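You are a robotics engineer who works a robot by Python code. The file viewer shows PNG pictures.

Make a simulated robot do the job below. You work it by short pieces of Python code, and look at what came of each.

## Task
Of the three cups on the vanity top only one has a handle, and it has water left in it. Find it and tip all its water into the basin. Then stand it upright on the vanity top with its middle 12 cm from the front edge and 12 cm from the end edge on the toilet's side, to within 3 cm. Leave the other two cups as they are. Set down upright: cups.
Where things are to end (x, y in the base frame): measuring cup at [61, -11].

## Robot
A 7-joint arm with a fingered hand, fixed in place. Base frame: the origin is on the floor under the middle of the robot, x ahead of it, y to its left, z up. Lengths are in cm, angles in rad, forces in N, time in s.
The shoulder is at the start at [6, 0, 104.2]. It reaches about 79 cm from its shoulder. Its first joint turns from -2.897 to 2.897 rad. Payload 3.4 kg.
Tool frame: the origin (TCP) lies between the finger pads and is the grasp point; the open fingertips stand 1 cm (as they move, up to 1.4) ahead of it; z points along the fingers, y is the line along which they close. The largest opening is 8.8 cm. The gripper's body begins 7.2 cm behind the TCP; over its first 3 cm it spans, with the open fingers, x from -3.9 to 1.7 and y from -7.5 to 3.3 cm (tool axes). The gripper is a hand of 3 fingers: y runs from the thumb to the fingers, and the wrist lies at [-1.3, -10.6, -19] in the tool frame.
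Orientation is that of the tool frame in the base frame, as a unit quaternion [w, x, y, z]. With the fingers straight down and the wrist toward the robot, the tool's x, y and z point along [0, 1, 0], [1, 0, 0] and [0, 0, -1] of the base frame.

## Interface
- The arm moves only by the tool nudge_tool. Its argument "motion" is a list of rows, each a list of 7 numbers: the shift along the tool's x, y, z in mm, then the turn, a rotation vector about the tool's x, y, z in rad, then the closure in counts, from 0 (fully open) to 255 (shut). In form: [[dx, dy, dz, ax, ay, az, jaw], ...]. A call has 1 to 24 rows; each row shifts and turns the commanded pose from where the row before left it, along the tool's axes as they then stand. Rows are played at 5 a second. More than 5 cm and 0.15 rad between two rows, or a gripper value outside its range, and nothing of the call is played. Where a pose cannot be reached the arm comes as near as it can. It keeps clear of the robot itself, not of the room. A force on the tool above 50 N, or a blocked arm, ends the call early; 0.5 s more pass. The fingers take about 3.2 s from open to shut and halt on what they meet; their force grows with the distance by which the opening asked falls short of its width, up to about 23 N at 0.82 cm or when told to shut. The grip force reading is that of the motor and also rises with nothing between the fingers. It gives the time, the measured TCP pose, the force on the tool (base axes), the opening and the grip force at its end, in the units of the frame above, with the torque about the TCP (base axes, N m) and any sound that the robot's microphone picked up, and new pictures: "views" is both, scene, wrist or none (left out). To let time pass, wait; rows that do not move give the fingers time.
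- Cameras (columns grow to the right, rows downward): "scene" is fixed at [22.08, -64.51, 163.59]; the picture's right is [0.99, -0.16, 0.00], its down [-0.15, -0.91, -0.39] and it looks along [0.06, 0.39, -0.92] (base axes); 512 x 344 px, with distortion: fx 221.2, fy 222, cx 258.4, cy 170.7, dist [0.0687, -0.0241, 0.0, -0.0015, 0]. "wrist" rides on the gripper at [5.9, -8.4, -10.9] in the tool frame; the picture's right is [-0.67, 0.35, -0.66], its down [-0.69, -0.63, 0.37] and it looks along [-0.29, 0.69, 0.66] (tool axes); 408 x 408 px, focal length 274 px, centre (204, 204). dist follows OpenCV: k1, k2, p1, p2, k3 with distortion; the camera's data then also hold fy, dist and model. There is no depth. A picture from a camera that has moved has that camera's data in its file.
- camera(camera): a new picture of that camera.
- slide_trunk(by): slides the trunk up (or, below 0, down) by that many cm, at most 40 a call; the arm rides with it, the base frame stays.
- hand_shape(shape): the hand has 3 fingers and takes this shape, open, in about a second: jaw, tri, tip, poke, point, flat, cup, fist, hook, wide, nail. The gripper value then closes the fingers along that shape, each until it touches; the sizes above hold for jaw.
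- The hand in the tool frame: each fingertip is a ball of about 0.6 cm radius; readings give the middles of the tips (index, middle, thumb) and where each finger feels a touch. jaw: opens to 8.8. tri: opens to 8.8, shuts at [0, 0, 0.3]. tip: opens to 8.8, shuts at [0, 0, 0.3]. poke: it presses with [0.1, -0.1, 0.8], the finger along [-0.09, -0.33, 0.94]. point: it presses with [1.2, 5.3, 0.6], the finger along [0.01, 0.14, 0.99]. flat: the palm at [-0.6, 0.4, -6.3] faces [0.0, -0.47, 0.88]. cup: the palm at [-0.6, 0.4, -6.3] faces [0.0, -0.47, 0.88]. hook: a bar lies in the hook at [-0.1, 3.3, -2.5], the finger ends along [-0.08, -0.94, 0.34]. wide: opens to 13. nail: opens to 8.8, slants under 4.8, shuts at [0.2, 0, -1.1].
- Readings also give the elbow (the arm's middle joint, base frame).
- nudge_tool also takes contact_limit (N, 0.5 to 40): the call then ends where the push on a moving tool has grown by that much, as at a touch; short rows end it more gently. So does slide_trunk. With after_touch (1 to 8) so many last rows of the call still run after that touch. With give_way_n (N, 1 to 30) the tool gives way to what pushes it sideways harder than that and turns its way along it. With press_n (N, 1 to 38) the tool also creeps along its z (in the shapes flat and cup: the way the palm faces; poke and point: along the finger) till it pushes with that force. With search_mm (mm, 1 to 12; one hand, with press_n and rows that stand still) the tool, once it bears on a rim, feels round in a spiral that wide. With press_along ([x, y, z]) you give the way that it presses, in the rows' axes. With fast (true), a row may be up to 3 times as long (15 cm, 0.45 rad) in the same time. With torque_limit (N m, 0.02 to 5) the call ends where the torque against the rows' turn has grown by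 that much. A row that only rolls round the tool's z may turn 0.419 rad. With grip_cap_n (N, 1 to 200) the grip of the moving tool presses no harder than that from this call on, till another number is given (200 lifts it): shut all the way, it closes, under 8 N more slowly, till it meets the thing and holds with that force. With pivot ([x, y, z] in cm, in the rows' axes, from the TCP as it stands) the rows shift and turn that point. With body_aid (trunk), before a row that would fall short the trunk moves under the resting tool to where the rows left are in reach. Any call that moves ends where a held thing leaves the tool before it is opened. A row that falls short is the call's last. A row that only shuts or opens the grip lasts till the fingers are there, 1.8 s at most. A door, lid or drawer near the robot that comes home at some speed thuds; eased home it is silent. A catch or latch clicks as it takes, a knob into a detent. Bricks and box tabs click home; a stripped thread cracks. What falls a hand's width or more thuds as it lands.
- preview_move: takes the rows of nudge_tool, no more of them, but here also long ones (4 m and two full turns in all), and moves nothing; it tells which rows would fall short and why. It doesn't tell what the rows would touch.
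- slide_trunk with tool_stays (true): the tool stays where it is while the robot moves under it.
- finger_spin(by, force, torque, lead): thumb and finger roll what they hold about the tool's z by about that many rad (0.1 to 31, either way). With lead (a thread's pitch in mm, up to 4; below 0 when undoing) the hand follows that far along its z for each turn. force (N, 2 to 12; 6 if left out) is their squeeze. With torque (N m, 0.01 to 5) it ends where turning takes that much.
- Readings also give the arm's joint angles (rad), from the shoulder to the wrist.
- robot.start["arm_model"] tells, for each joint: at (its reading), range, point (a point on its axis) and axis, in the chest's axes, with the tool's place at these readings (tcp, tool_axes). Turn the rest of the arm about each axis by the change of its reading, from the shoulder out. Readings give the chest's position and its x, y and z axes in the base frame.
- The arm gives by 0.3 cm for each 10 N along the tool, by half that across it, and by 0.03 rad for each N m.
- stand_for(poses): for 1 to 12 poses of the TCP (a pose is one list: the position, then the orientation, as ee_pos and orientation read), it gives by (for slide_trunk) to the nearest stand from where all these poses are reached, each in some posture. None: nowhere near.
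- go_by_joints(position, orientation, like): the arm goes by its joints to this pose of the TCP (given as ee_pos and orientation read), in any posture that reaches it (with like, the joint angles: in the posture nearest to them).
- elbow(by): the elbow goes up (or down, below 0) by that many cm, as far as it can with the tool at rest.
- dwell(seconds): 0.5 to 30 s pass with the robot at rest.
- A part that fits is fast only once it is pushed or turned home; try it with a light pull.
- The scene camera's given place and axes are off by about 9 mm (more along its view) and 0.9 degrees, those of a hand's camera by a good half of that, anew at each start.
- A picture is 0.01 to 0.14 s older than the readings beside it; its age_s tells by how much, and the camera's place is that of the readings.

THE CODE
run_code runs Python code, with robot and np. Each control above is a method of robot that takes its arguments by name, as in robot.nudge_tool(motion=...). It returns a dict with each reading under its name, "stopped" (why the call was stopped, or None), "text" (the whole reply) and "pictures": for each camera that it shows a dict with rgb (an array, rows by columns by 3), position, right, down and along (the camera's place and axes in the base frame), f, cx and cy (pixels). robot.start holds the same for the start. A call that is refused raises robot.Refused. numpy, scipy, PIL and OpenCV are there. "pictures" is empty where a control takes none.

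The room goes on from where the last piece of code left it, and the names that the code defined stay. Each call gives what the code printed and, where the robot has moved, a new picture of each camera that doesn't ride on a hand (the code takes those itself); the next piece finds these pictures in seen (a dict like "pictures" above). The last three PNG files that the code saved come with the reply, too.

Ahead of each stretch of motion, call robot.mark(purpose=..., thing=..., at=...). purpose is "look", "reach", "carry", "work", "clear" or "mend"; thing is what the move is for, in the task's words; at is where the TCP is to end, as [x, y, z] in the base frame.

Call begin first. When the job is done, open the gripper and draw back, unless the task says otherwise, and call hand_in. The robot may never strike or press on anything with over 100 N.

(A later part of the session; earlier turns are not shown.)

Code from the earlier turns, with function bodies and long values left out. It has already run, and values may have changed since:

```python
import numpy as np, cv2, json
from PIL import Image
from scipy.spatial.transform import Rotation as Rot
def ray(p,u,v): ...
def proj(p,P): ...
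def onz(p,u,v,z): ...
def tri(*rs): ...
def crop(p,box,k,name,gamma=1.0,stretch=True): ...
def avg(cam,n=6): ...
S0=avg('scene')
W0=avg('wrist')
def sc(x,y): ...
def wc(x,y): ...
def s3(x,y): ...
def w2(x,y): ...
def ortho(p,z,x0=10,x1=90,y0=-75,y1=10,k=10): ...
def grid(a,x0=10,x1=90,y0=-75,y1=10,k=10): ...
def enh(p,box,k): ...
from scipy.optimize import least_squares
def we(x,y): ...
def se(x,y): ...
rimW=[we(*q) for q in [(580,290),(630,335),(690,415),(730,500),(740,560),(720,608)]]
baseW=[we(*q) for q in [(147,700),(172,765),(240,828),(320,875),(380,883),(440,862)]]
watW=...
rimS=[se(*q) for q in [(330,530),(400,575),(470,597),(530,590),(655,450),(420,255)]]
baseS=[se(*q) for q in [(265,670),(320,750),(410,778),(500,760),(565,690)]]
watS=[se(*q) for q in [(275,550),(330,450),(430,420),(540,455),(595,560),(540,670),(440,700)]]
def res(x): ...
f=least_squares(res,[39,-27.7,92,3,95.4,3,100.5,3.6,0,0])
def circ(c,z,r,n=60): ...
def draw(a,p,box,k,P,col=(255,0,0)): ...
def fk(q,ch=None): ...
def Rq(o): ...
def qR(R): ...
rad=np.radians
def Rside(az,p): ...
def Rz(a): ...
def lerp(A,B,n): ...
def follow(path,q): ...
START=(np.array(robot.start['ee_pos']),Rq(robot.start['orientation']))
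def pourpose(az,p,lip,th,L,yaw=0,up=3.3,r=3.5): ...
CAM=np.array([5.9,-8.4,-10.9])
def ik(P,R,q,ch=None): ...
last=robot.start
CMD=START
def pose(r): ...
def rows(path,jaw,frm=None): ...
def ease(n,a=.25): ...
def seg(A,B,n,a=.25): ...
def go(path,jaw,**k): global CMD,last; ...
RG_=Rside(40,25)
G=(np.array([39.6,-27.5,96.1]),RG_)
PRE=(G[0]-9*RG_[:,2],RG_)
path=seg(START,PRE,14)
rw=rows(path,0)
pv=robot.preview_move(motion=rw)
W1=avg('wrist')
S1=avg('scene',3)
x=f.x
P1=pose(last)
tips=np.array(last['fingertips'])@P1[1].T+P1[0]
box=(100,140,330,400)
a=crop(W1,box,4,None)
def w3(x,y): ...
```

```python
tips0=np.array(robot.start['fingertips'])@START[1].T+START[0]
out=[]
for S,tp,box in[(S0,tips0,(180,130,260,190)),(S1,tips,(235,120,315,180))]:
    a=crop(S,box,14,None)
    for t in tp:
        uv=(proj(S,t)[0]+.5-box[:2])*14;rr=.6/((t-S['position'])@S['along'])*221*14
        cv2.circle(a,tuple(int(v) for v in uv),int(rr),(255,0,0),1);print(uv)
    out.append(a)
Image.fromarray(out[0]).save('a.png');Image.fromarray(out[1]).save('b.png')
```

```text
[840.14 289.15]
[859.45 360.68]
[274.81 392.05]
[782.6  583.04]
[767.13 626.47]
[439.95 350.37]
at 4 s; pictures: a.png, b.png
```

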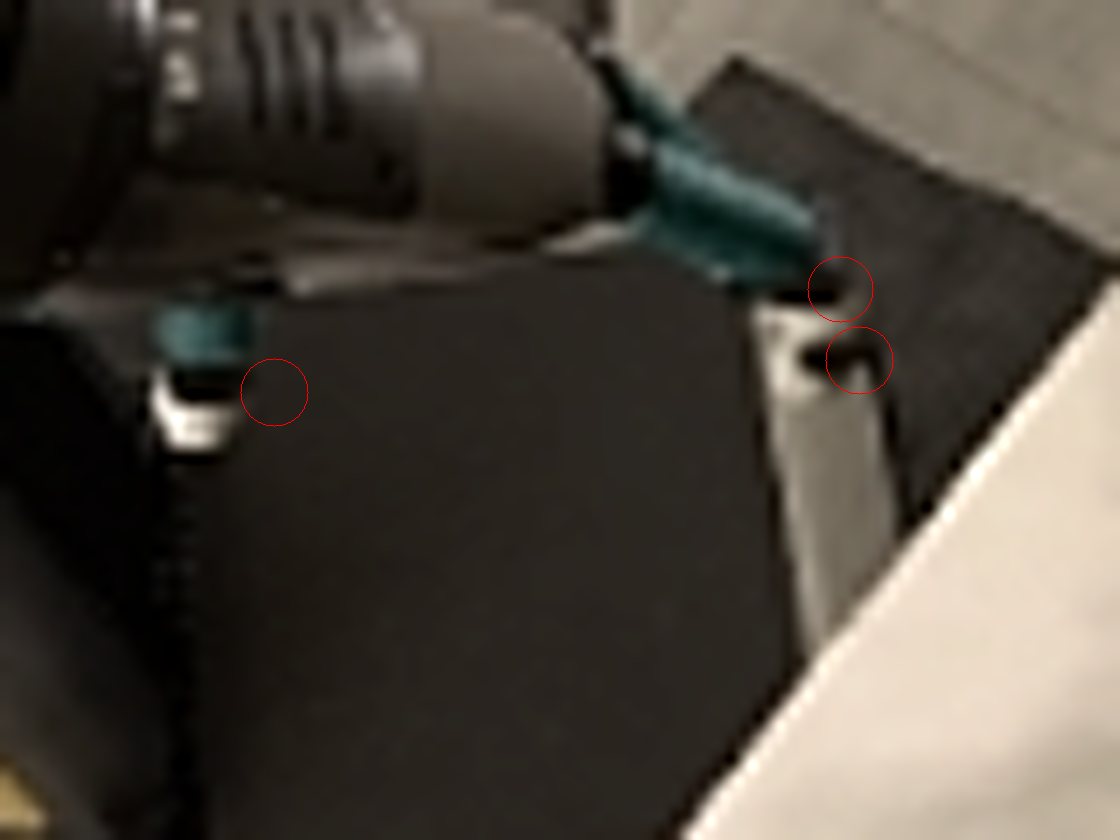

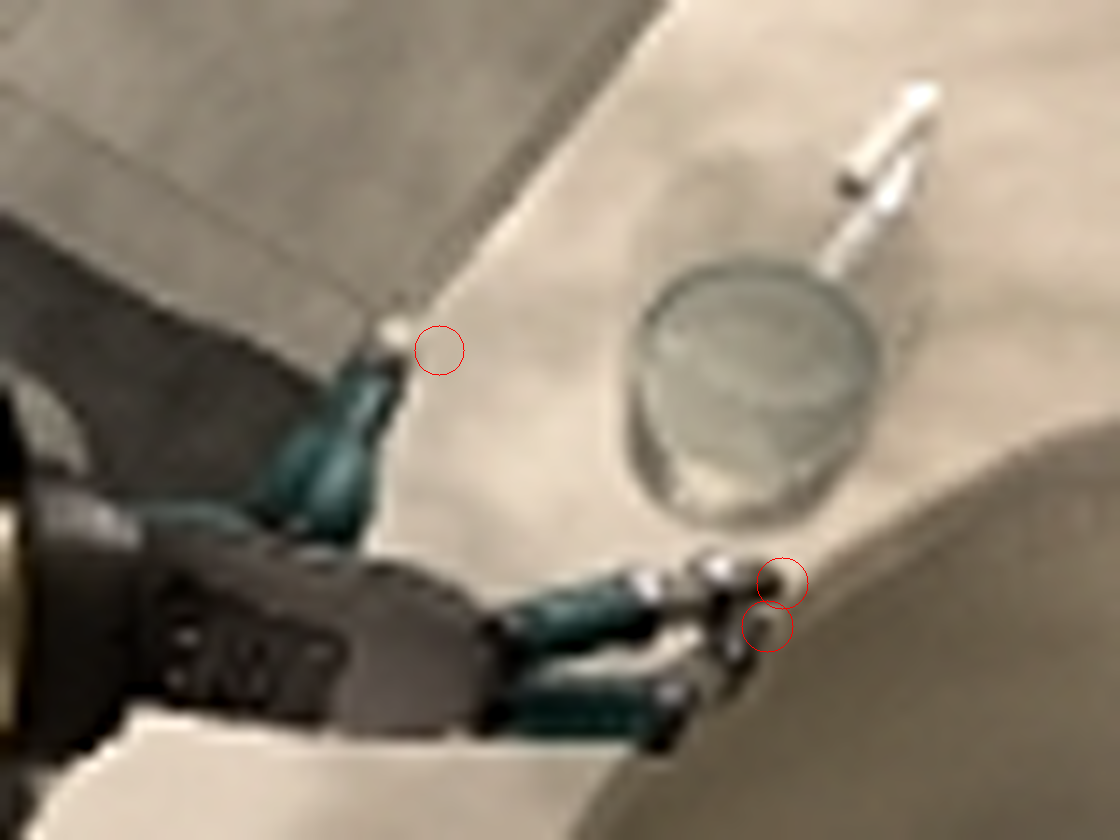

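```python
def adj(p,e):
    B=np.stack([p['right'],p['down'],p['along']],1);q=dict(p)
    q['position']=p['position']+B@e[:3];B2=B@Rot.from_rotvec(rad(e[3:])).as_matrix()
    q['right'],q['down'],q['along']=B2.T;return q
def w6(x,y):return (30+x/6-.5,200+y/6-.5)
watW1=[w6(*q) for q in[(403,680),(425,585),(500,485),(600,408),(720,377),(810,408),(843,490),(805,615),(690,735),(530,793),(440,765)]]
rimW1=[w6(*q) for q in[(430,163),(520,128),(620,114),(690,138),(722,180),(132,525),(150,572),(185,600)]]
def i3(x,y):return (x/3-.5,y/3-.5)
def i2(x,y):return (x/2-.5,y/2-.5)
feats=[{'S':(235+850/14-.5,120+183/14-.5),'W0':(70+52.5-.5,60+33.8-.5),'W1':w6(273,387)},
 {'S':(265+645/18-.5,115+210/18-.5),'W0':(70+47.6-.5,60+17.3-.5),'W1':w6(122,408)},
 {'S':(250+680/7-.5,130+572/7-.5),'W1':i3(868,295)},{'S':(250+808/7-.5,130+612/7-.5),'W1':i3(857,178)},
 {'W0':i2(508,80),'W1':i3(253,338),'S':i3(1435,365)},{'W0':(190+375/6-.5,90+405/6-.5),'W1':i3(673,356)},
 {'S':(330+755/7-.5,140+228/7-.5),'W0':(190+525/6-.5,90+93/6-.5),'W1':i3(490,253)},
 {'S':i3(1142,337),'W0':i2(440,60),'W1':i3(132,355)},
 {'S':(250+406/7-.5,130+577/7-.5),'W0':i2(310,459)}]
tipW=[(100+466/4-.5,140+205/4-.5),(100+522/4-.5,140+268/4-.5),(100+175/4-.5,140+860/4-.5)]
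tipS=[(tips0[2],(180+200/14-.5,130+418/14-.5)),(tips[2],(235+398/14-.5,120+325/14-.5)),(tips[0],(235+757/14-.5,120+565/14-.5)),(tips[1],(235+735/14-.5,120+612/14-.5))]
X0=[tri(*[ray({'S':S0,'W0':W0,'W1':W1}[k],*v) for k,v in ft.items()])[0] for ft in feats]
def res2(x,wt=1):
    eS,eW=x[:6],x[6:12];C={'S':adj(S0,eS),'W0':adj(W0,eW),'W1':adj(W1,eW)}
    cx,cy,zb,rb,zw,rw,zr,rr=x[12:20];X=x[20:].reshape(-1,3)
    r=list(eS/[.5,.5,.8,.55,.55,.55])+list(eW/[.3,.3,.45,.3,.3,.3])
    for ft,P in zip(feats,X):
        for k,v in ft.items():r+=list((proj(C[k],P)[0]-v)/.8)
    for t,v,s_ in zip(tips,tipW,(1.5,1.5,3)):r+=list(wt*(proj(C['W1'],t)[0]-v)/s_)
    for t,v in tipS:r+=list(wt*(proj(C['S'],t)[0]-v)/1.)
    for k,pts,z,ra,s_ in[('W0',baseW,zb,rb,.15),('W0',watW,zw,rw,.1),('W0',rimW,zr,rr,.15),('W1',watW1,zw,rw,.08),('W1',rimW1,zr,rr,.1),('S',baseS,zb,rb,.25),('S',watS,zw,rw,.2),('S',rimS,zr,rr,.35)]:
        r+=[(np.linalg.norm(onz(C[k],*q,z)[:2]-[cx,cy])-ra)/s_ for q in pts]
    return np.array(r)
for wt in(0,1):
    f2=least_squares(res2,np.r_[np.zeros(12),f.x[:8],np.ravel(X0)],args=(wt,),loss='soft_l1')
    cov=np.linalg.inv(f2.jac.T@f2.jac)
    print(wt,f2.x[:12],'\ncup',f2.x[12:20],'sd',np.sqrt(np.diag(cov))[12:20],np.std(f2.fun));print(f2.x[20:].reshape(-1,3))
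eS,eW=f2.x[:6],f2.x[6:12]
Sa=adj(S0,eS);zt=f2.x[14]
c0,c1,c2=[onz(Sa,*i3(*q),zt) for q in[(957,222),(443,882),(1355,410)]]
u=(c1-c0)/np.linalg.norm(c1-c0);v=(c2-c0)/np.linalg.norm(c2-c0);print(c0,u,v,u@v,'target',c0+12*u+12*v)
```

```text
0 [ 0.2  -0.13  1.22  0.24 -0.02  0.57  0.04  0.05 -0.19 -0.49 -0.32  0.07] 
cup [ 39.05 -27.5   91.65   3.15  95.14   3.03  99.62   3.56] sd [0.41 0.18 0.43 0.15 0.33 0.04 0.3  0.07] 0.4359786252968856
[[ 41.42 -25.07  98.61]
 [ 43.92 -22.69  98.05]
 [ 49.8  -53.51  98.38]
 [ 52.62 -56.26 101.99]
 [ 99.37 -32.49 100.32]
 [ 64.01 -51.23  94.89]
 [ 77.21 -47.45 101.91]
 [ 66.37 -26.85 105.97]
 [ 44.91 -47.21  74.09]]
1 [ 0.54 -0.15  1.55 -0.16  0.29  0.65  0.3  -0.11  0.76 -0.73 -0.36 -0.17] 
cup [ 39.79 -27.95  91.08   3.17  94.52   3.03  99.02   3.57] sd [0.21 0.08 0.34 0.15 0.19 0.04 0.16 0.06] 0.5907835885068776
[[ 42.16 -25.49  98.  ]
 [ 44.65 -23.1   97.43]
 [ 50.56 -53.93  97.82]
 [ 53.4  -56.66 101.42]
 [100.84 -32.78  99.39]
 [ 65.04 -51.74  94.16]
 [ 78.27 -47.88 101.17]
 [ 67.19 -27.19 105.3 ]
 [ 45.71 -47.81  73.33]]
[60.5   5.08 91.08] [-0.7  -0.71  0.  ] [ 0.71 -0.7   0.  ] 0.002819666210440993 target [ 60.61 -11.92  91.08]
at 4 s; pictures: none, as the robot has not moved
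```

```python
CMD=pose(last)
G=(np.array([39.5,-28.05,95.5]),RG_)
robot.mark(purpose='reach',thing='measuring cup',at=[float(v) for v in G[0]])
go(seg(CMD,G,7,.35),0)
W2=avg('wrist');S2=avg('scene',3)
box=(0,0,408,408);a=crop(W2,box,3,None)
x=f2.x[12:20]
for z,r in[(x[2],x[3]),(x[4],x[5]),(x[6],x[7])]:draw(a,adj(W2,eW),box,3,circ(x[:2],z,r))
Image.fromarray(a).save('a.png');crop(S2,(245,115,325,175),14,'b.png');
```

```text
clock: 5.8
ee_pos: [39.63, -28.17, 95.45]
orientation: [-0.185, 0.793, 0.287, 0.505]
ft_force: [0.0, -0.5, 0.3]
wrist_torque: [-0.03, 0.0, -0.01]
gripper_width: 8.78
grasp_force: 0.0
shape: jaw
fingertips: [[0.49, 4.82, 0.16], [-0.9, 4.97, 0.27], [0.01, -5.04, 0.11]]
joint angles: [1.314, 0.442, 0.154, 2.121, 1.667, 1.016, -1.229]
elbow: [9.92, -13.67, 126.38]
joints allow a turn about the tool's z of: [3.316, -3.142]
trunk travel left (down, up): [-51.5, 7.5]
chest position: [-0.08, 0.03, 104.06]
chest axes: [[1.0, 0.0, 0.0006], [0.0, 1.0, 0.0001], [-0.0006, -0.0001, 1.0]]
stopped None aim [ 39.5  -28.05  95.5 ]
at 6 s; pictures: scene, a.png, b.png
```

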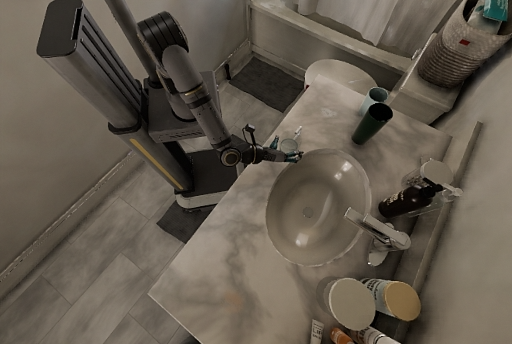

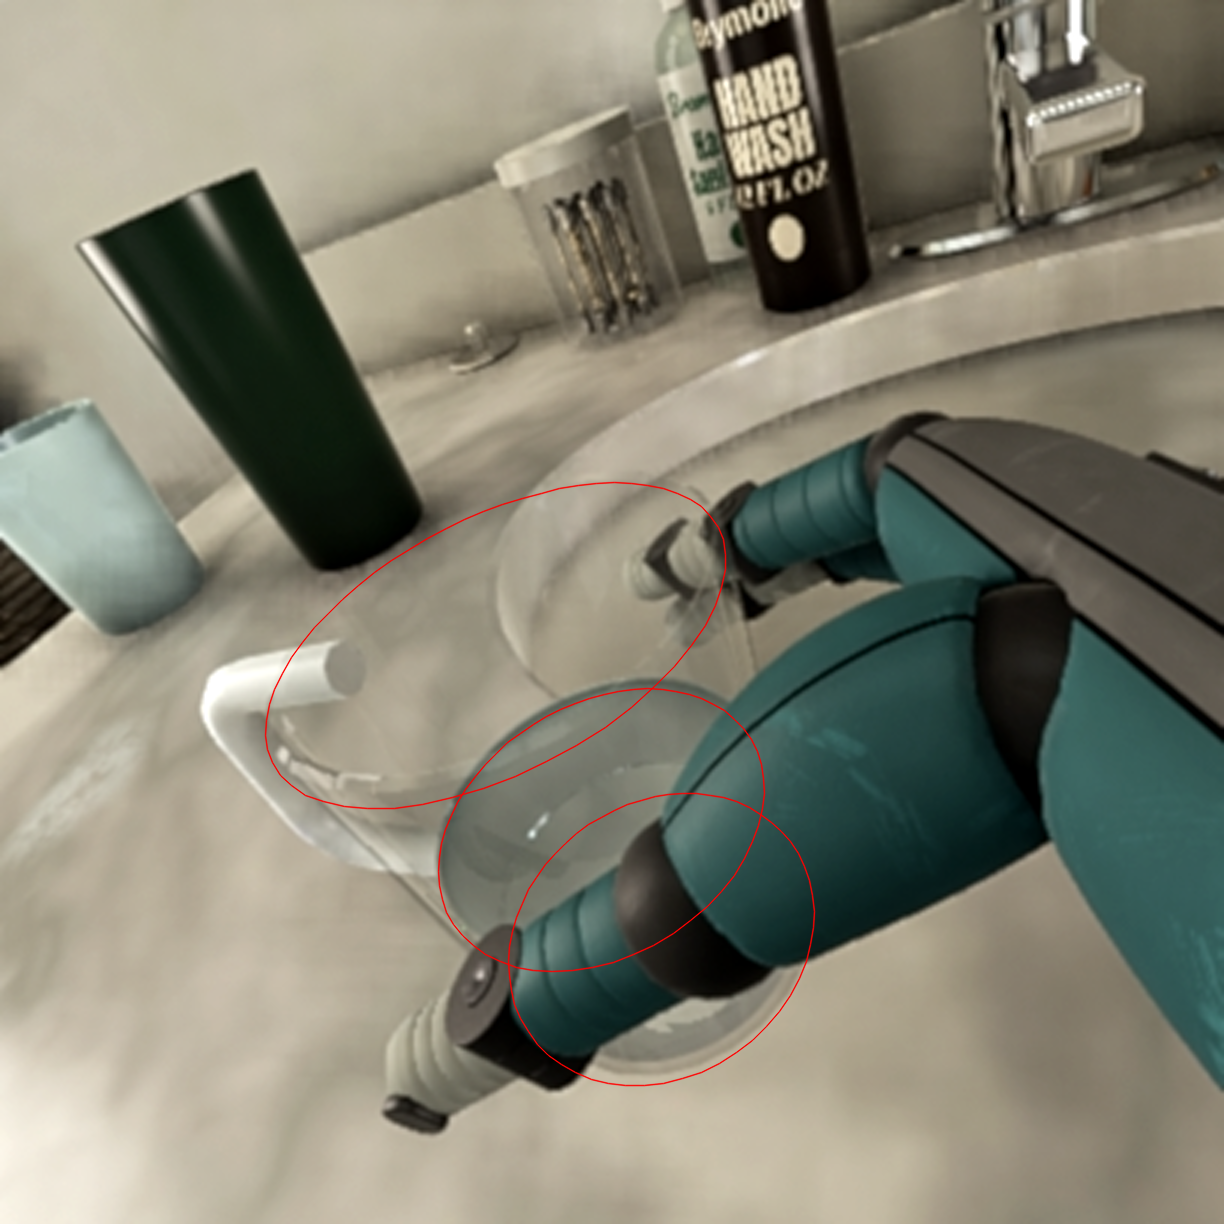

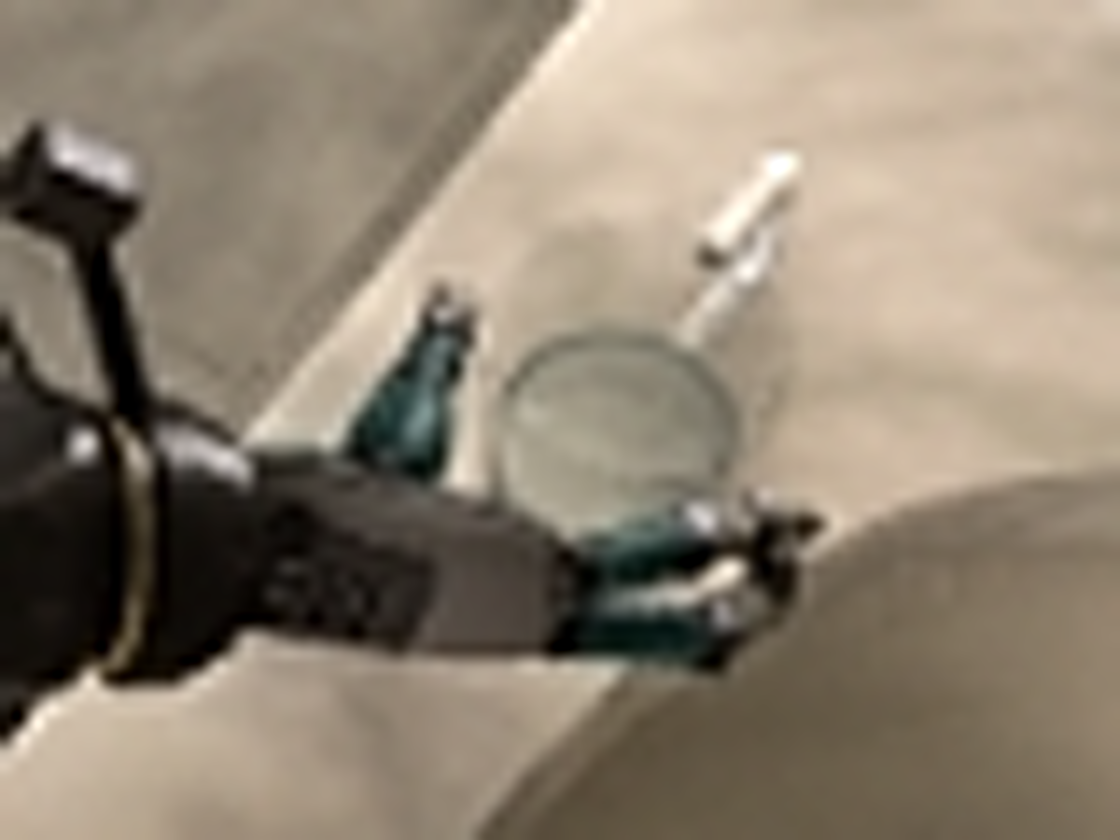

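```python
robot.mark(purpose='reach',thing='measuring cup',at=[float(v) for v in G[0]])
go([G,G],255,grip_cap_n=16)
W3=avg('wrist');S3=avg('scene',3);GR=pose(last)
box=(0,0,408,408);a=crop(W3,box,3,None)
for z,r in[(x[2],x[3]),(x[4],x[5]),(x[6],x[7])]:draw(a,adj(W3,eW),box,3,circ(x[:2],z,r))
Image.fromarray(a).save('a.png');crop(S3,(245,115,325,175),14,'b.png');
```

```text
clock: 7.8
ee_pos: [39.61, -28.21, 95.48]
orientation: [-0.184, 0.793, 0.288, 0.505]
ft_force: [-0.3, 0.4, 0.0]
mean force: [-0.04, 0.02, -0.14]
wrist_torque: [-0.02, -0.02, -0.02]
gripper_width: 5.94
grasp_force: 15.6
shape: jaw
fingertips: [[0.55, 3.73, 0.26], [-0.96, 3.6, 0.32], [-0.01, -3.55, 0.3]]
touch: [[0.52, 3.46, 0.39], [-0.93, 3.1, 0.42], [-0.05, -3.33, 0.04]]
joint angles: [1.314, 0.442, 0.154, 2.121, 1.667, 1.016, -1.229]
elbow: [9.92, -13.67, 126.38]
joints allow a turn about the tool's z of: [3.316, -3.142]
trunk travel left (down, up): [-51.5, 7.5]
chest position: [-0.09, 0.03, 104.06]
chest axes: [[1.0, 0.0, 0.0006], [0.0, 1.0, 0.0001], [-0.0006, -0.0001, 1.0]]
stopped None aim [ 39.5  -28.05  95.5 ]
at 8 s; pictures: scene, a.png, b.png
```

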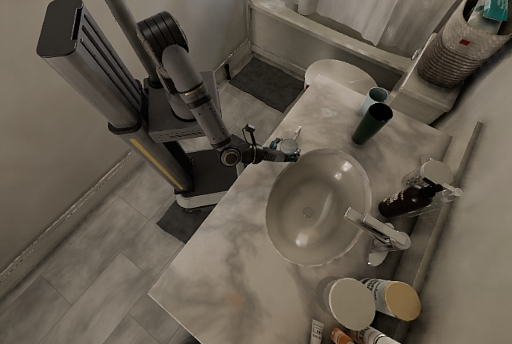

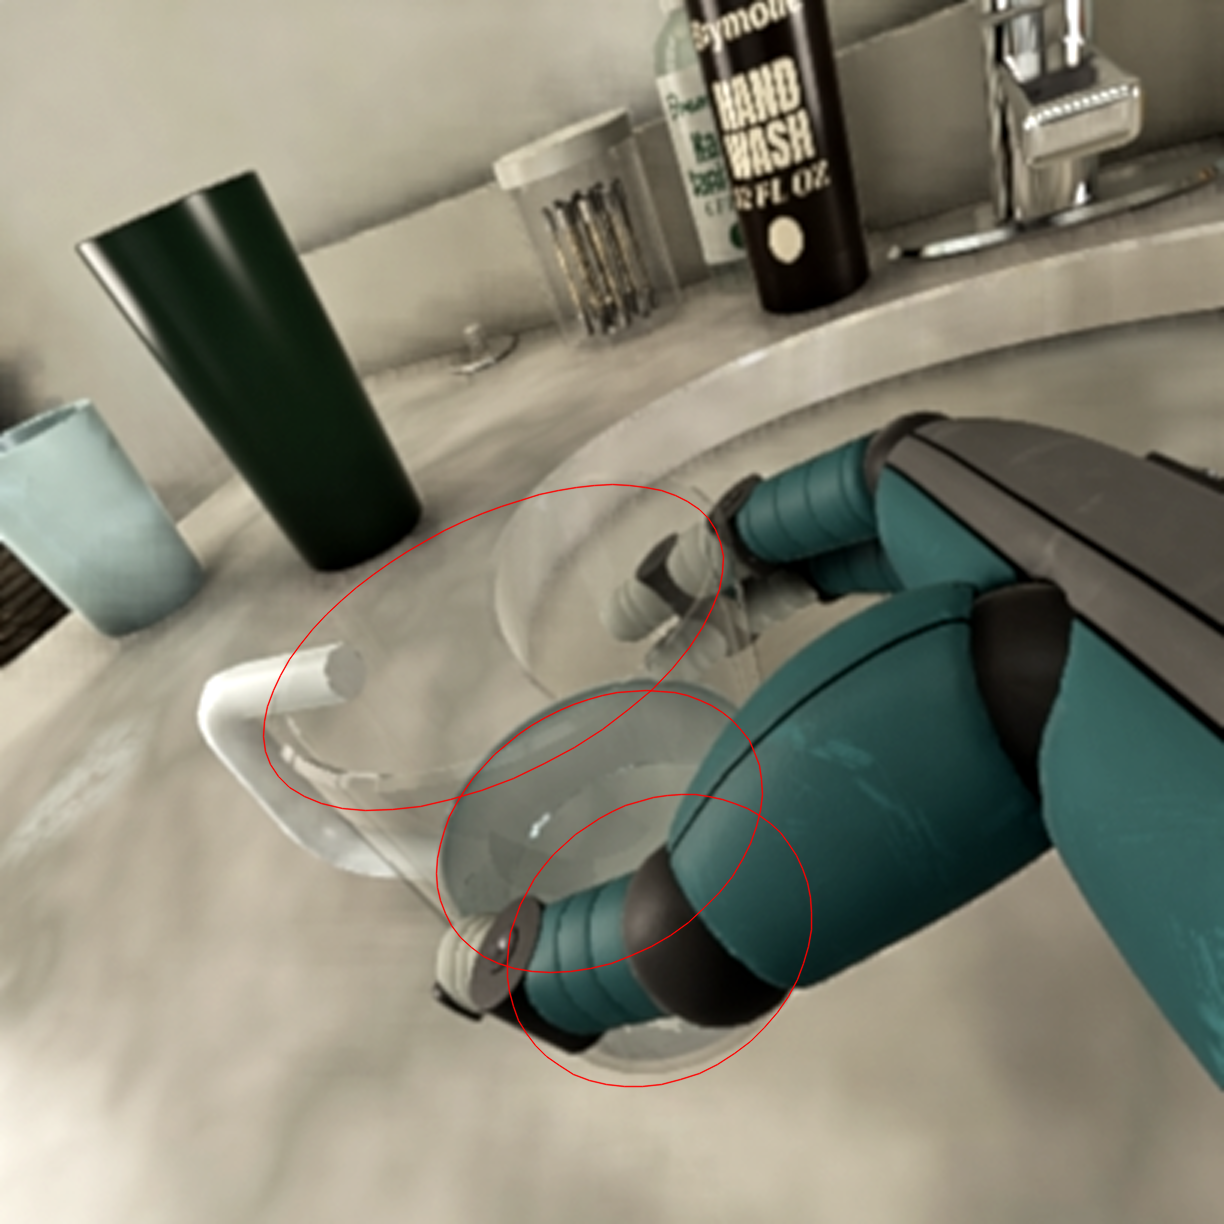

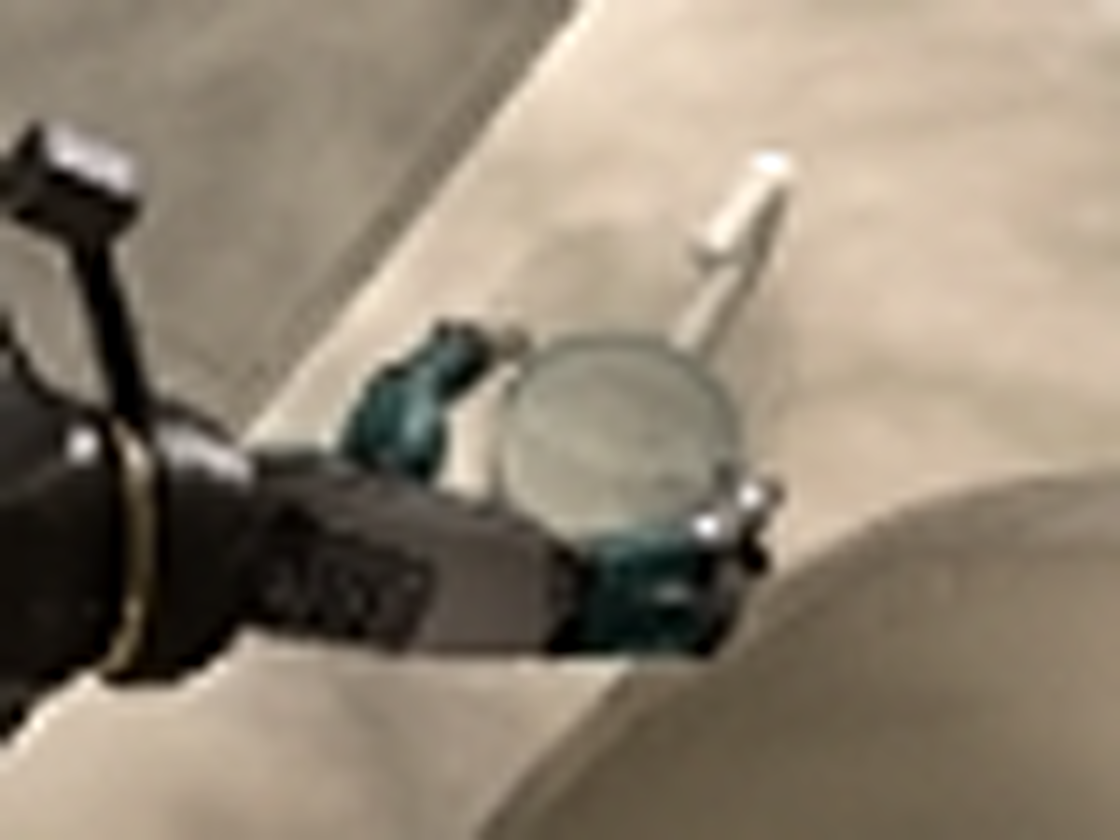

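```python
from scipy.interpolate import PchipInterpolator as PC
yawf=PC([0,35,60,90,122],[0,-22,-42,-58,-68]);lz=PC([0,35,55,90,122],[101,99.7,97.6,95.3,95.3])
def pp(th):return pourpose(40,25,-90,th,[44,-41.7,float(lz(th))],float(yawf(th)),up=3.6)
A=pp(35);print(A[0])
def bez(Ps,s):
    Ps=[np.array(p,float) for p in Ps]
    while len(Ps)>1:Ps=[a+(b-a)*s for a,b in zip(Ps,Ps[1:])]
    return Ps[0]
def sm(s,a,b):t=np.clip((s-a)/(b-a),0,1);return t*t*(3-2*t)
w=Rot.from_matrix(A[1]@G[1].T).as_rotvec()
n=15
carry=[(bez([G[0],G[0]+[0,0,5],A[0]+[-1.5,4,1.5],A[0]],s),Rot.from_rotvec(w*sm((i+1)/n,.25,1)).as_matrix()@G[1]) for i,s in enumerate(ease(n,.3))]
ths=PC([0,1,4,7,17,21,23,24],[35,37,51,60,88,110,120,122])(np.arange(1,25))
pour=[pp(t) for t in ths]
qs,e=follow(carry+pour,np.array(last['joint angles']))
cupT=(np.vstack([circ([39.8,-27.95],91.1,3.2),circ([39.8,-27.95],99.1,3.6),[[45,-22.7,98],[45,-22.7,93]]])-GR[0])@GR[1]
for (P,R),q in zip(carry+pour,qs):
    c=cupT@R.T+P
    print(P,q,'tilt',round(np.degrees(np.arccos(min(1,(R@G[1].T)[2,2])))),'low',round(c[:,2].min(),1),'spout',round(np.linalg.norm(c-[51.5,-52.8,97.5],axis=1).min(),1),'wz',round(fk(q)[2][5][2]))
print(np.abs(np.array(rows(carry+pour,255))).max(0),max(np.linalg.norm(np.array(rows(carry+pour,255))[:,3:6],axis=1)))
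print(robot.preview_move(motion=rows((carry+pour)[::2],255))['text'])
```

```text
[ 42.48 -37.01  98.76]
[ 39.5  -28.05  95.66] [ 1.32  0.43  0.15  2.13  1.66  1.02 -1.22] tilt 0 low 91.3 spout 24.1 wz 103
[ 39.51 -28.08  96.1 ] [ 1.32  0.42  0.15  2.12  1.66  1.02 -1.21] tilt 0 low 91.7 spout 24.1 wz 103
[ 39.54 -28.18  96.78] [ 1.32  0.4   0.15  2.12  1.65  1.02 -1.18] tilt 0 low 92.4 spout 24.1 wz 104
[ 39.62 -28.44  97.6 ] [ 1.32  0.38  0.15  2.11  1.63  1.02 -1.15] tilt 0 low 93.2 spout 23.9 wz 104
[ 39.78 -28.97  98.43] [ 1.31  0.37  0.15  2.09  1.61  1.01 -1.08] tilt 1 low 94.0 spout 23.5 wz 105
[ 40.   -29.68  99.04] [ 1.3   0.36  0.14  2.06  1.58  0.98 -0.99] tilt 4 low 94.5 spout 22.7 wz 106
[ 40.27 -30.55  99.44] [ 1.29  0.35  0.14  2.03  1.55  0.95 -0.88] tilt 7 low 94.7 spout 21.6 wz 107
[ 40.59 -31.54  99.65] [ 1.28  0.36  0.13  1.99  1.51  0.91 -0.75] tilt 11 low 94.8 spout 20.4 wz 108
[ 40.94 -32.62  99.7 ] [ 1.26  0.37  0.12  1.95  1.45  0.88 -0.6 ] tilt 16 low 94.6 spout 19.0 wz 109
[ 41.32 -33.76  99.61] [ 1.24  0.39  0.1   1.9   1.39  0.85 -0.45] tilt 20 low 94.4 spout 17.6 wz 109
[ 41.73 -34.94  99.39] [ 1.22  0.41  0.09  1.84  1.32  0.83 -0.3 ] tilt 25 low 94.1 spout 16.1 wz 110
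[ 42.05 -35.85  99.15] [ 1.19  0.44  0.07  1.79  1.26  0.82 -0.16] tilt 29 low 93.8 spout 14.9 wz 110
[ 42.29 -36.5   98.94] [ 1.17  0.46  0.05  1.75  1.21  0.81 -0.05] tilt 32 low 93.6 spout 14.0 wz 110
[ 42.43 -36.88  98.81] [1.16 0.47 0.04 1.73 1.18 0.81 0.02] tilt 34 low 93.4 spout 13.5 wz 110
[ 42.48 -37.01  98.76] [1.15 0.47 0.03 1.72 1.17 0.81 0.05] tilt 35 low 93.4 spout 13.4 wz 110
[ 42.59 -36.94  98.79] [1.14 0.47 0.02 1.72 1.15 0.81 0.11] tilt 37 low 93.4 spout 13.3 wz 111
[ 42.84 -36.83  98.76] [1.11 0.46 0.01 1.72 1.13 0.8  0.23] tilt 41 low 93.4 spout 13.2 wz 111
[ 43.23 -36.74  98.6 ] [ 1.08  0.45 -0.01  1.73  1.1   0.79  0.38] tilt 46 low 93.3 spout 13.0 wz 111
[ 43.58 -36.72  98.45] [ 1.06  0.45 -0.02  1.73  1.09  0.78  0.5 ] tilt 51 low 93.3 spout 12.8 wz 111
[ 43.82 -36.74  98.4 ] [ 1.05  0.46 -0.03  1.72  1.08  0.79  0.59] tilt 54 low 93.3 spout 12.6 wz 111
[ 44.01 -36.78  98.41] [ 1.04  0.46 -0.04  1.72  1.08  0.79  0.66] tilt 57 low 93.4 spout 12.5 wz 111
[ 44.17 -36.84  98.4 ] [ 1.03  0.46 -0.04  1.71  1.07  0.8   0.72] tilt 60 low 93.5 spout 12.4 wz 111
[ 44.32 -36.91  98.39] [ 1.02  0.47 -0.05  1.7   1.07  0.81  0.78] tilt 63 low 93.6 spout 12.3 wz 111
[ 44.44 -36.99  98.37] [ 1.02  0.48 -0.05  1.7   1.08  0.83  0.83] tilt 65 low 93.7 spout 12.1 wz 111
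[ 44.56 -37.08  98.36] [ 1.02  0.49 -0.06  1.69  1.08  0.84  0.88] tilt 68 low 93.8 spout 12.0 wz 111
[ 44.66 -37.18  98.35] [ 1.02  0.49 -0.06  1.68  1.09  0.85  0.92] tilt 70 low 93.9 spout 11.9 wz 111
[ 44.75 -37.29  98.34] [ 1.02  0.5  -0.06  1.67  1.09  0.87  0.97] tilt 73 low 94.1 spout 11.7 wz 110
[ 44.84 -37.41  98.35] [ 1.02  0.51 -0.06  1.66  1.1   0.88  1.01] tilt 75 low 94.2 spout 11.6 wz 110
[ 44.92 -37.56  98.38] [ 1.03  0.52 -0.06  1.66  1.11  0.9   1.05] tilt 78 low 94.4 spout 11.4 wz 110
[ 44.99 -37.72  98.43] [ 1.03  0.53 -0.06  1.65  1.13  0.92  1.09] tilt 81 low 94.7 spout 11.1 wz 110
[ 45.06 -37.92  98.53] [ 1.04  0.54 -0.06  1.64  1.14  0.94  1.13] tilt 84 low 95.0 spout 10.7 wz 110
[ 45.1  -38.15  98.69] [ 1.05  0.56 -0.06  1.62  1.16  0.97  1.18] tilt 88 low 95.3 spout 10.2 wz 110
[ 45.12 -38.45  98.96] [ 1.06  0.57 -0.05  1.61  1.19  1.    1.24] tilt 93 low 95.3 spout 9.7 wz 109
[ 45.1  -38.85  99.29] [ 1.08  0.59 -0.04  1.59  1.23  1.05  1.3 ] tilt 98 low 95.3 spout 9.0 wz 109
[ 45.03 -39.29  99.58] [ 1.11  0.62 -0.03  1.57  1.27  1.09  1.36] tilt 104 low 95.3 spout 8.4 wz 108
[ 44.92 -39.72  99.82] [ 1.13  0.64 -0.02  1.56  1.31  1.13  1.41] tilt 110 low 95.3 spout 7.8 wz 107
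[ 44.77 -40.15 100.01] [ 1.16  0.66 -0.01  1.55  1.35  1.17  1.46] tilt 116 low 95.3 spout 7.3 wz 107
[ 44.63 -40.49 100.13] [1.18 0.69 0.   1.54 1.39 1.21 1.49] tilt 120 low 95.3 spout 6.9 wz 106
[ 44.56 -40.64 100.18] [1.18 0.7  0.01 1.54 1.4  1.22 1.51] tilt 122 low 95.3 spout 6.8 wz 106
[  6.93  12.27   5.47   0.05   0.05   0.11 255.  ] 0.1225222176052741
every row is in reach
fingertips at the last pose, as now bent (base frame): [[45.8, -39.4, 96.9], [45.7, -38.2, 97.6], [43.9, -42.4, 103.3]]
at 8 s; pictures: scene
```

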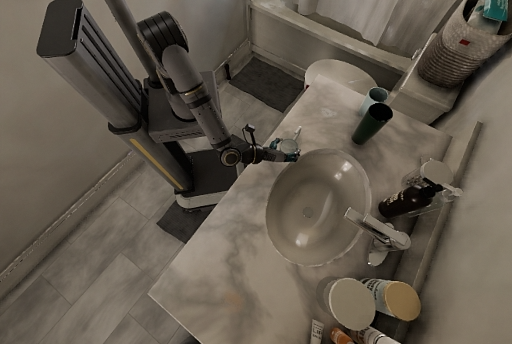

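```python
robot.mark(purpose='carry',thing='measuring cup',at=[float(v) for v in A[0]])
go(carry,255)
def show(bx=(255,135,355,215)):
    W=avg('wrist',3);S=avg('scene',3);P,R=pose(last)
    box=(0,0,408,408);a=crop(W,box,3,None)
    for z,r in[(x[2],x[3]),(x[6],x[7])]:draw(a,adj(W,eW),box,3,(circ(x[:2],z,r)-GR[0])@GR[1]@R.T+P)
    Image.fromarray(a).save('a.png');crop(S,bx,11,'b.png');return W,S
W4,S4=show()
```

```text
clock: 11.3
ee_pos: [42.52, -37.18, 98.71]
orientation: [-0.332, 0.818, -0.034, 0.469]
ft_force: [-0.1, -0.4, -2.1]
wrist_torque: [-0.01, 0.01, 0.03]
gripper_width: 5.94
grasp_force: 16.4
shape: jaw
fingertips: [[0.41, 3.66, 0.35], [-1.01, 3.57, 0.33], [-0.01, -3.55, 0.3]]
touch: [[0.48, 3.37, 0.37], [-0.89, 3.23, 0.45], [-0.04, -3.29, 0.0]]
joint angles: [1.143, 0.476, 0.021, 1.719, 1.182, 0.819, 0.04]
elbow: [12.4, -13.76, 125.94]
joints allow a turn about the tool's z of: [1.571, -2.443]
trunk travel left (down, up): [-51.5, 7.5]
chest position: [-0.07, 0.01, 104.06]
chest axes: [[1.0, 0.0, 0.0004], [0.0, 1.0, 0.0003], [-0.0004, -0.0003, 1.0]]
stopped None aim [ 42.48 -37.01  98.76]
at 11 s; pictures: scene, a.png, b.png
```

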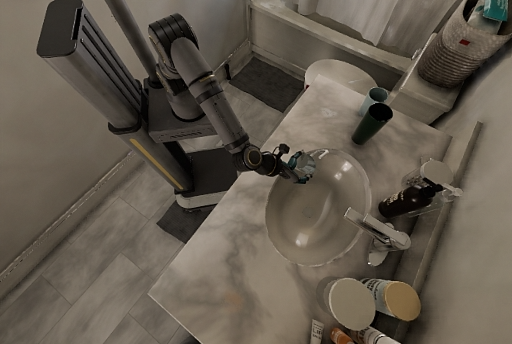

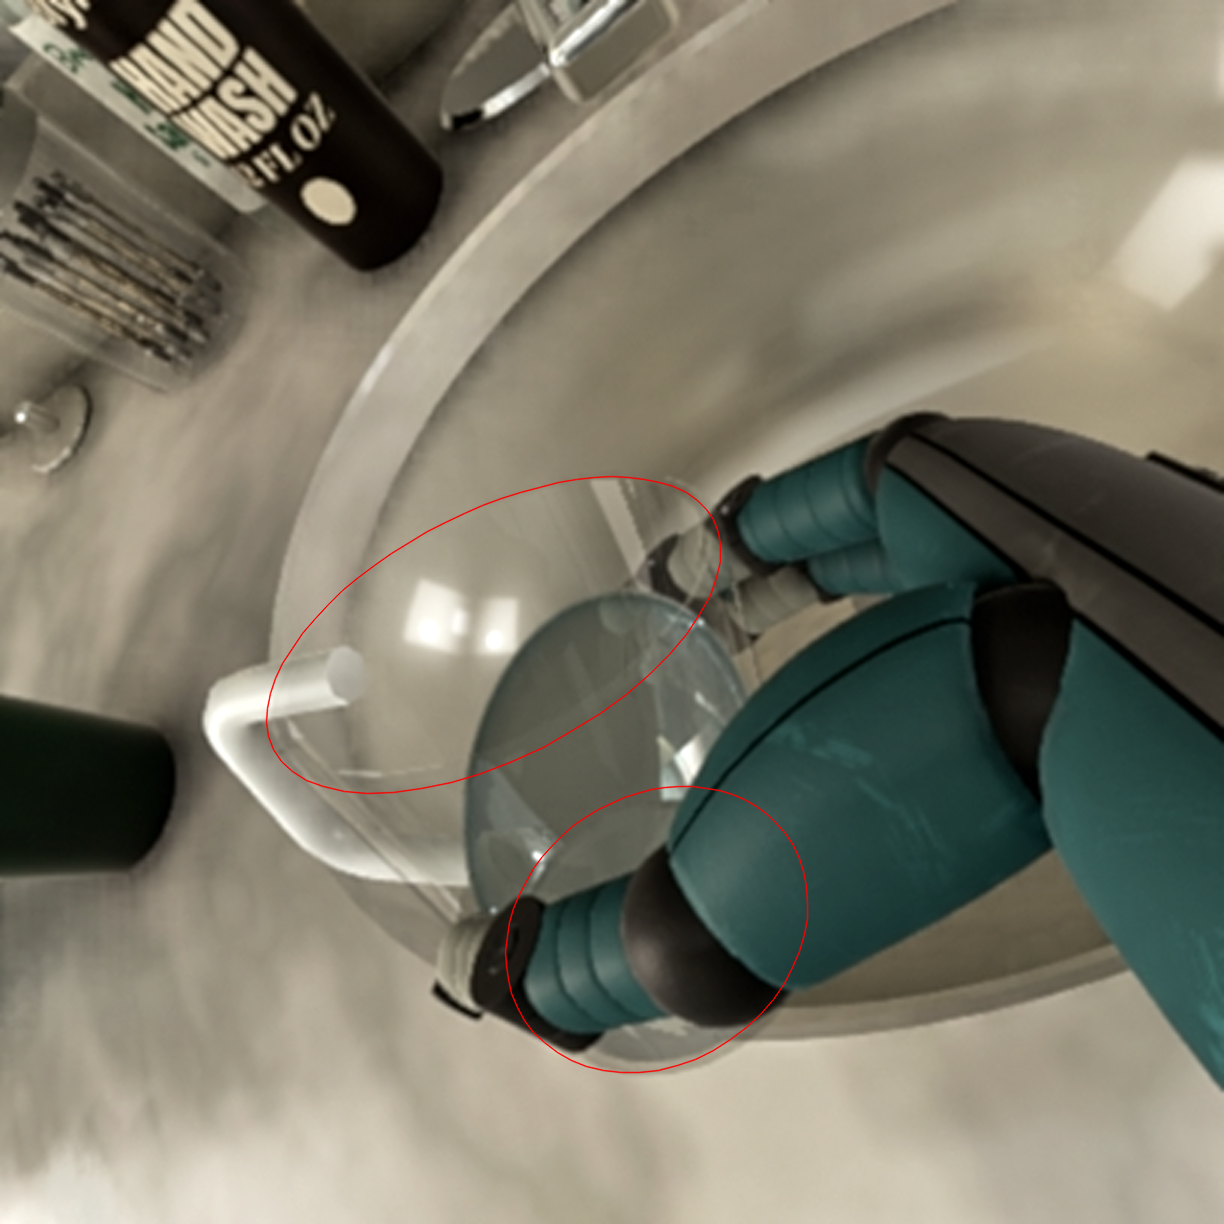

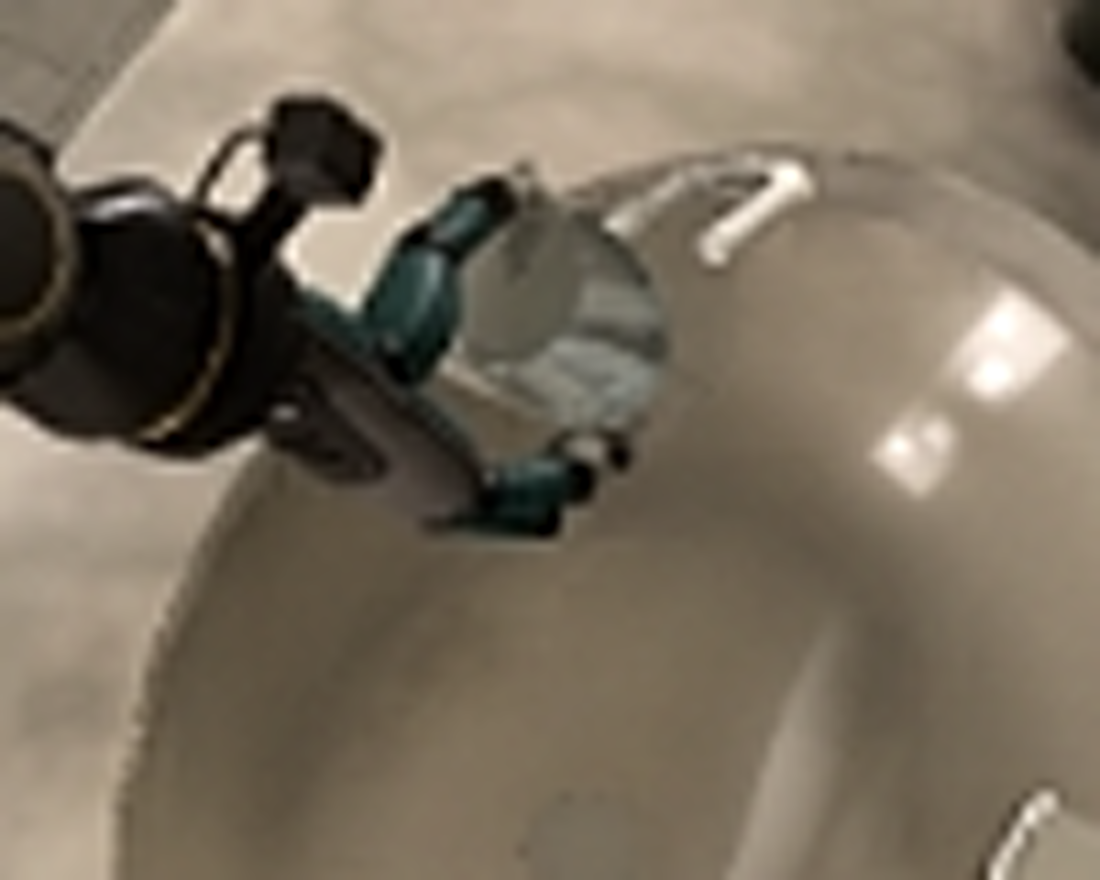

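```python
yawf=PC([0,35,60,90,122],[0,-22,-48,-68,-78])
def pp(th):return pourpose(40,25,-90+12*sm(th,33,58)*(th>35),th,[44+.5*sm(th,35,55)-1.0*sm(th,70,120),-41.7,float(lz(th))],float(yawf(th)),up=3.6)
ths=PC([0,1,5,8,18,21,23,24],[35,36.5,53,62,92,109,119,121])(np.arange(1,25))
pour=[pp(t) for t in ths]
qs,e=follow(pour,np.array(last['joint angles']))
for (P,R),q in zip(pour,qs):
    c=cupT@R.T+P
    print(P,q,'tilt',round(np.degrees(np.arccos(min(1,(R@G[1].T)[2,2])))),'low',round(c[:,2].min(),1),'spout',round(np.linalg.norm(c-[51.5,-52.8,97.5],axis=1).min(),1),'wz',round(fk(q)[2][5][2]),'cam',P+R@CAM)
print(np.linalg.norm(np.array(rows(pour,255))[:,3:6],axis=1).max())
print(robot.preview_move(motion=rows(pour,255))['text'])
```

```text
[ 42.53 -36.97  98.79] [1.13 0.47 0.01 1.72 1.15 0.81 0.1 ] tilt 36 low 93.4 spout 13.3 wz 111 cam [ 35.3  -38.29 111.84]
[ 42.7  -36.9   98.79] [ 1.1   0.45 -0.01  1.72  1.11  0.8   0.21] tilt 40 low 93.4 spout 13.2 wz 111 cam [ 35.8  -38.52 111.97]
[ 43.   -36.83  98.68] [ 1.05  0.44 -0.04  1.71  1.03  0.78  0.4 ] tilt 44 low 93.3 spout 13.0 wz 112 cam [ 36.67 -38.87 112.09]
[ 43.36 -36.79  98.51] [ 0.98  0.44 -0.09  1.69  0.93  0.78  0.61] tilt 49 low 93.2 spout 12.8 wz 113 cam [ 37.67 -39.34 112.12]
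[ 43.66 -36.79  98.41] [ 0.93  0.44 -0.12  1.66  0.86  0.8   0.78] tilt 53 low 93.2 spout 12.7 wz 114 cam [ 38.41 -39.86 112.09]
[ 43.87 -36.8   98.41] [ 0.9   0.45 -0.15  1.64  0.82  0.82  0.9 ] tilt 56 low 93.3 spout 12.6 wz 114 cam [ 38.77 -40.33 112.03]
[ 44.09 -36.83  98.4 ] [ 0.89  0.46 -0.16  1.62  0.81  0.84  0.98] tilt 59 low 93.4 spout 12.5 wz 114 cam [ 38.93 -40.81 111.88]
[ 44.3  -36.88  98.39] [ 0.88  0.47 -0.17  1.6   0.81  0.86  1.05] tilt 62 low 93.5 spout 12.3 wz 114 cam [ 39.   -41.32 111.67]
[ 44.5  -36.96  98.37] [ 0.87  0.48 -0.18  1.59  0.81  0.89  1.12] tilt 65 low 93.6 spout 12.2 wz 114 cam [ 39.02 -41.84 111.43]
[ 44.67 -37.04  98.36] [ 0.87  0.49 -0.18  1.57  0.81  0.91  1.18] tilt 68 low 93.7 spout 12.1 wz 114 cam [ 39.   -42.33 111.16]
[ 44.82 -37.14  98.35] [ 0.87  0.51 -0.18  1.55  0.82  0.93  1.23] tilt 70 low 93.9 spout 11.9 wz 114 cam [ 38.93 -42.81 110.89]
[ 44.96 -37.25  98.34] [ 0.87  0.52 -0.19  1.54  0.83  0.95  1.28] tilt 73 low 94.0 spout 11.8 wz 114 cam [ 38.82 -43.29 110.59]
[ 45.06 -37.38  98.35] [ 0.88  0.53 -0.19  1.52  0.85  0.97  1.32] tilt 76 low 94.2 spout 11.6 wz 114 cam [ 38.65 -43.77 110.28]
[ 45.14 -37.53  98.38] [ 0.88  0.54 -0.19  1.51  0.86  1.    1.36] tilt 78 low 94.4 spout 11.4 wz 114 cam [ 38.43 -44.27 109.94]
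[ 45.19 -37.69  98.44] [ 0.89  0.56 -0.19  1.49  0.88  1.02  1.4 ] tilt 81 low 94.6 spout 11.0 wz 113 cam [ 38.15 -44.8  109.58]
[ 45.2  -37.89  98.53] [ 0.91  0.57 -0.19  1.48  0.91  1.05  1.44] tilt 85 low 94.9 spout 10.6 wz 113 cam [ 37.8  -45.36 109.19]
[ 45.17 -38.11  98.69] [ 0.92  0.59 -0.18  1.46  0.93  1.09  1.48] tilt 88 low 95.2 spout 10.2 wz 113 cam [ 37.37 -45.97 108.77]
[ 45.1  -38.37  98.92] [ 0.94  0.61 -0.18  1.44  0.96  1.13  1.53] tilt 92 low 95.2 spout 9.8 wz 113 cam [ 36.87 -46.63 108.32]
[ 44.96 -38.73  99.22] [ 0.97  0.63 -0.17  1.41  1.    1.18  1.57] tilt 97 low 95.2 spout 9.3 wz 112 cam [ 36.18 -47.43 107.67]
[ 44.74 -39.18  99.53] [ 1.01  0.66 -0.16  1.38  1.05  1.24  1.63] tilt 103 low 95.2 spout 8.8 wz 112 cam [ 35.33 -48.3  106.76]
[ 44.51 -39.62  99.78] [ 1.04  0.69 -0.14  1.36  1.1   1.29  1.67] tilt 109 low 95.2 spout 8.3 wz 111 cam [ 34.53 -49.04 105.76]
[ 44.29 -40.05  99.98] [ 1.08  0.73 -0.13  1.33  1.15  1.34  1.71] tilt 115 low 95.2 spout 7.9 wz 110 cam [ 33.84 -49.69 104.7 ]
[ 44.13 -40.39 100.11] [ 1.1   0.75 -0.11  1.31  1.19  1.38  1.74] tilt 119 low 95.2 spout 7.6 wz 109 cam [ 33.39 -50.15 103.81]
[ 44.06 -40.55 100.15] [ 1.11  0.77 -0.11  1.3   1.2   1.4   1.76] tilt 121 low 95.2 spout 7.5 wz 109 cam [ 33.22 -50.35 103.39]
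0.12284360051237722
every row is in reach
fingertips at the last pose, as now bent (base frame): [[44.5, -38.8, 96.9], [44.4, -37.7, 97.7], [44.2, -42.5, 103.2]]
at 11 s; pictures: scene
```

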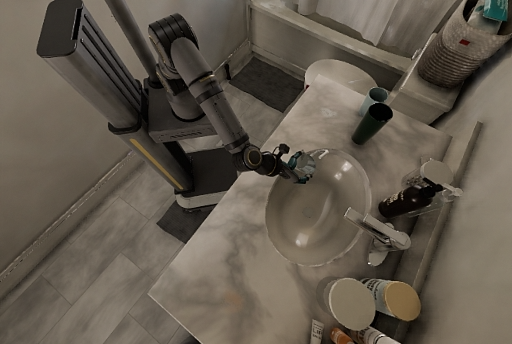

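```python
robot.mark(purpose='work',thing='measuring cup',at=[float(v) for v in pour[-1][0]])
go(pour,255)
last=robot.dwell(seconds=1.0);print(last['text'])
W5,S5=show((255,140,375,240))
```

```text
clock: 17.2
ee_pos: [44.06, -40.55, 100.1]
orientation: [0.645, -0.335, 0.598, -0.338]
ft_force: [-1.0, -0.1, -0.7]
wrist_torque: [0.03, 0.02, 0.0]
gripper_width: 5.72
grasp_force: 15.9
shape: jaw
fingertips: [[0.63, 3.71, 0.35], [-0.86, 3.6, 0.31], [-0.06, -3.44, 0.17]]
touch: [[0.61, 3.33, 0.39], [-0.93, 3.32, 0.49], [0.1, -3.18, 0.06]]
joint angles: [1.112, 0.773, -0.106, 1.302, 1.208, 1.401, 1.752]
elbow: [14.94, -18.55, 120.42]
joints allow a turn about the tool's z of: [1.396, -4.538]
trunk travel left (down, up): [-51.5, 7.5]
chest position: [-0.07, 0.0, 104.06]
chest axes: [[1.0, 0.0, 0.0005], [0.0, 1.0, 0.0003], [-0.0005, -0.0003, 1.0]]
stopped None aim [ 44.06 -40.55 100.15]
clock: 18.2
ee_pos: [44.07, -40.55, 100.1]
orientation: [0.645, -0.335, 0.598, -0.338]
ft_force: [0.5, -1.1, -1.6]
mean force: [0.0, -0.18, -0.84]
wrist_torque: [-0.01, 0.0, 0.01]
gripper_width: 5.77
grasp_force: 16.1
shape: jaw
fingertips: [[0.63, 3.71, 0.35], [-0.86, 3.6, 0.31], [-0.03, -3.63, 0.25]]
touch: [[0.64, 3.35, 0.43], [-0.9, 3.32, 0.32], [-0.1, -3.34, -0.1]]
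joint angles: [1.112, 0.773, -0.106, 1.302, 1.208, 1.401, 1.752]
elbow: [14.69, -18.4, 120.42]
trunk travel left (down, up): [-51.5, 7.5]
chest position: [-0.07, 0.0, 104.06]
chest axes: [[1.0, 0.0, 0.0004], [0.0, 1.0, 0.0004], [-0.0004, -0.0004, 1.0]]
at 18 s; pictures: scene, a.png, b.png
```

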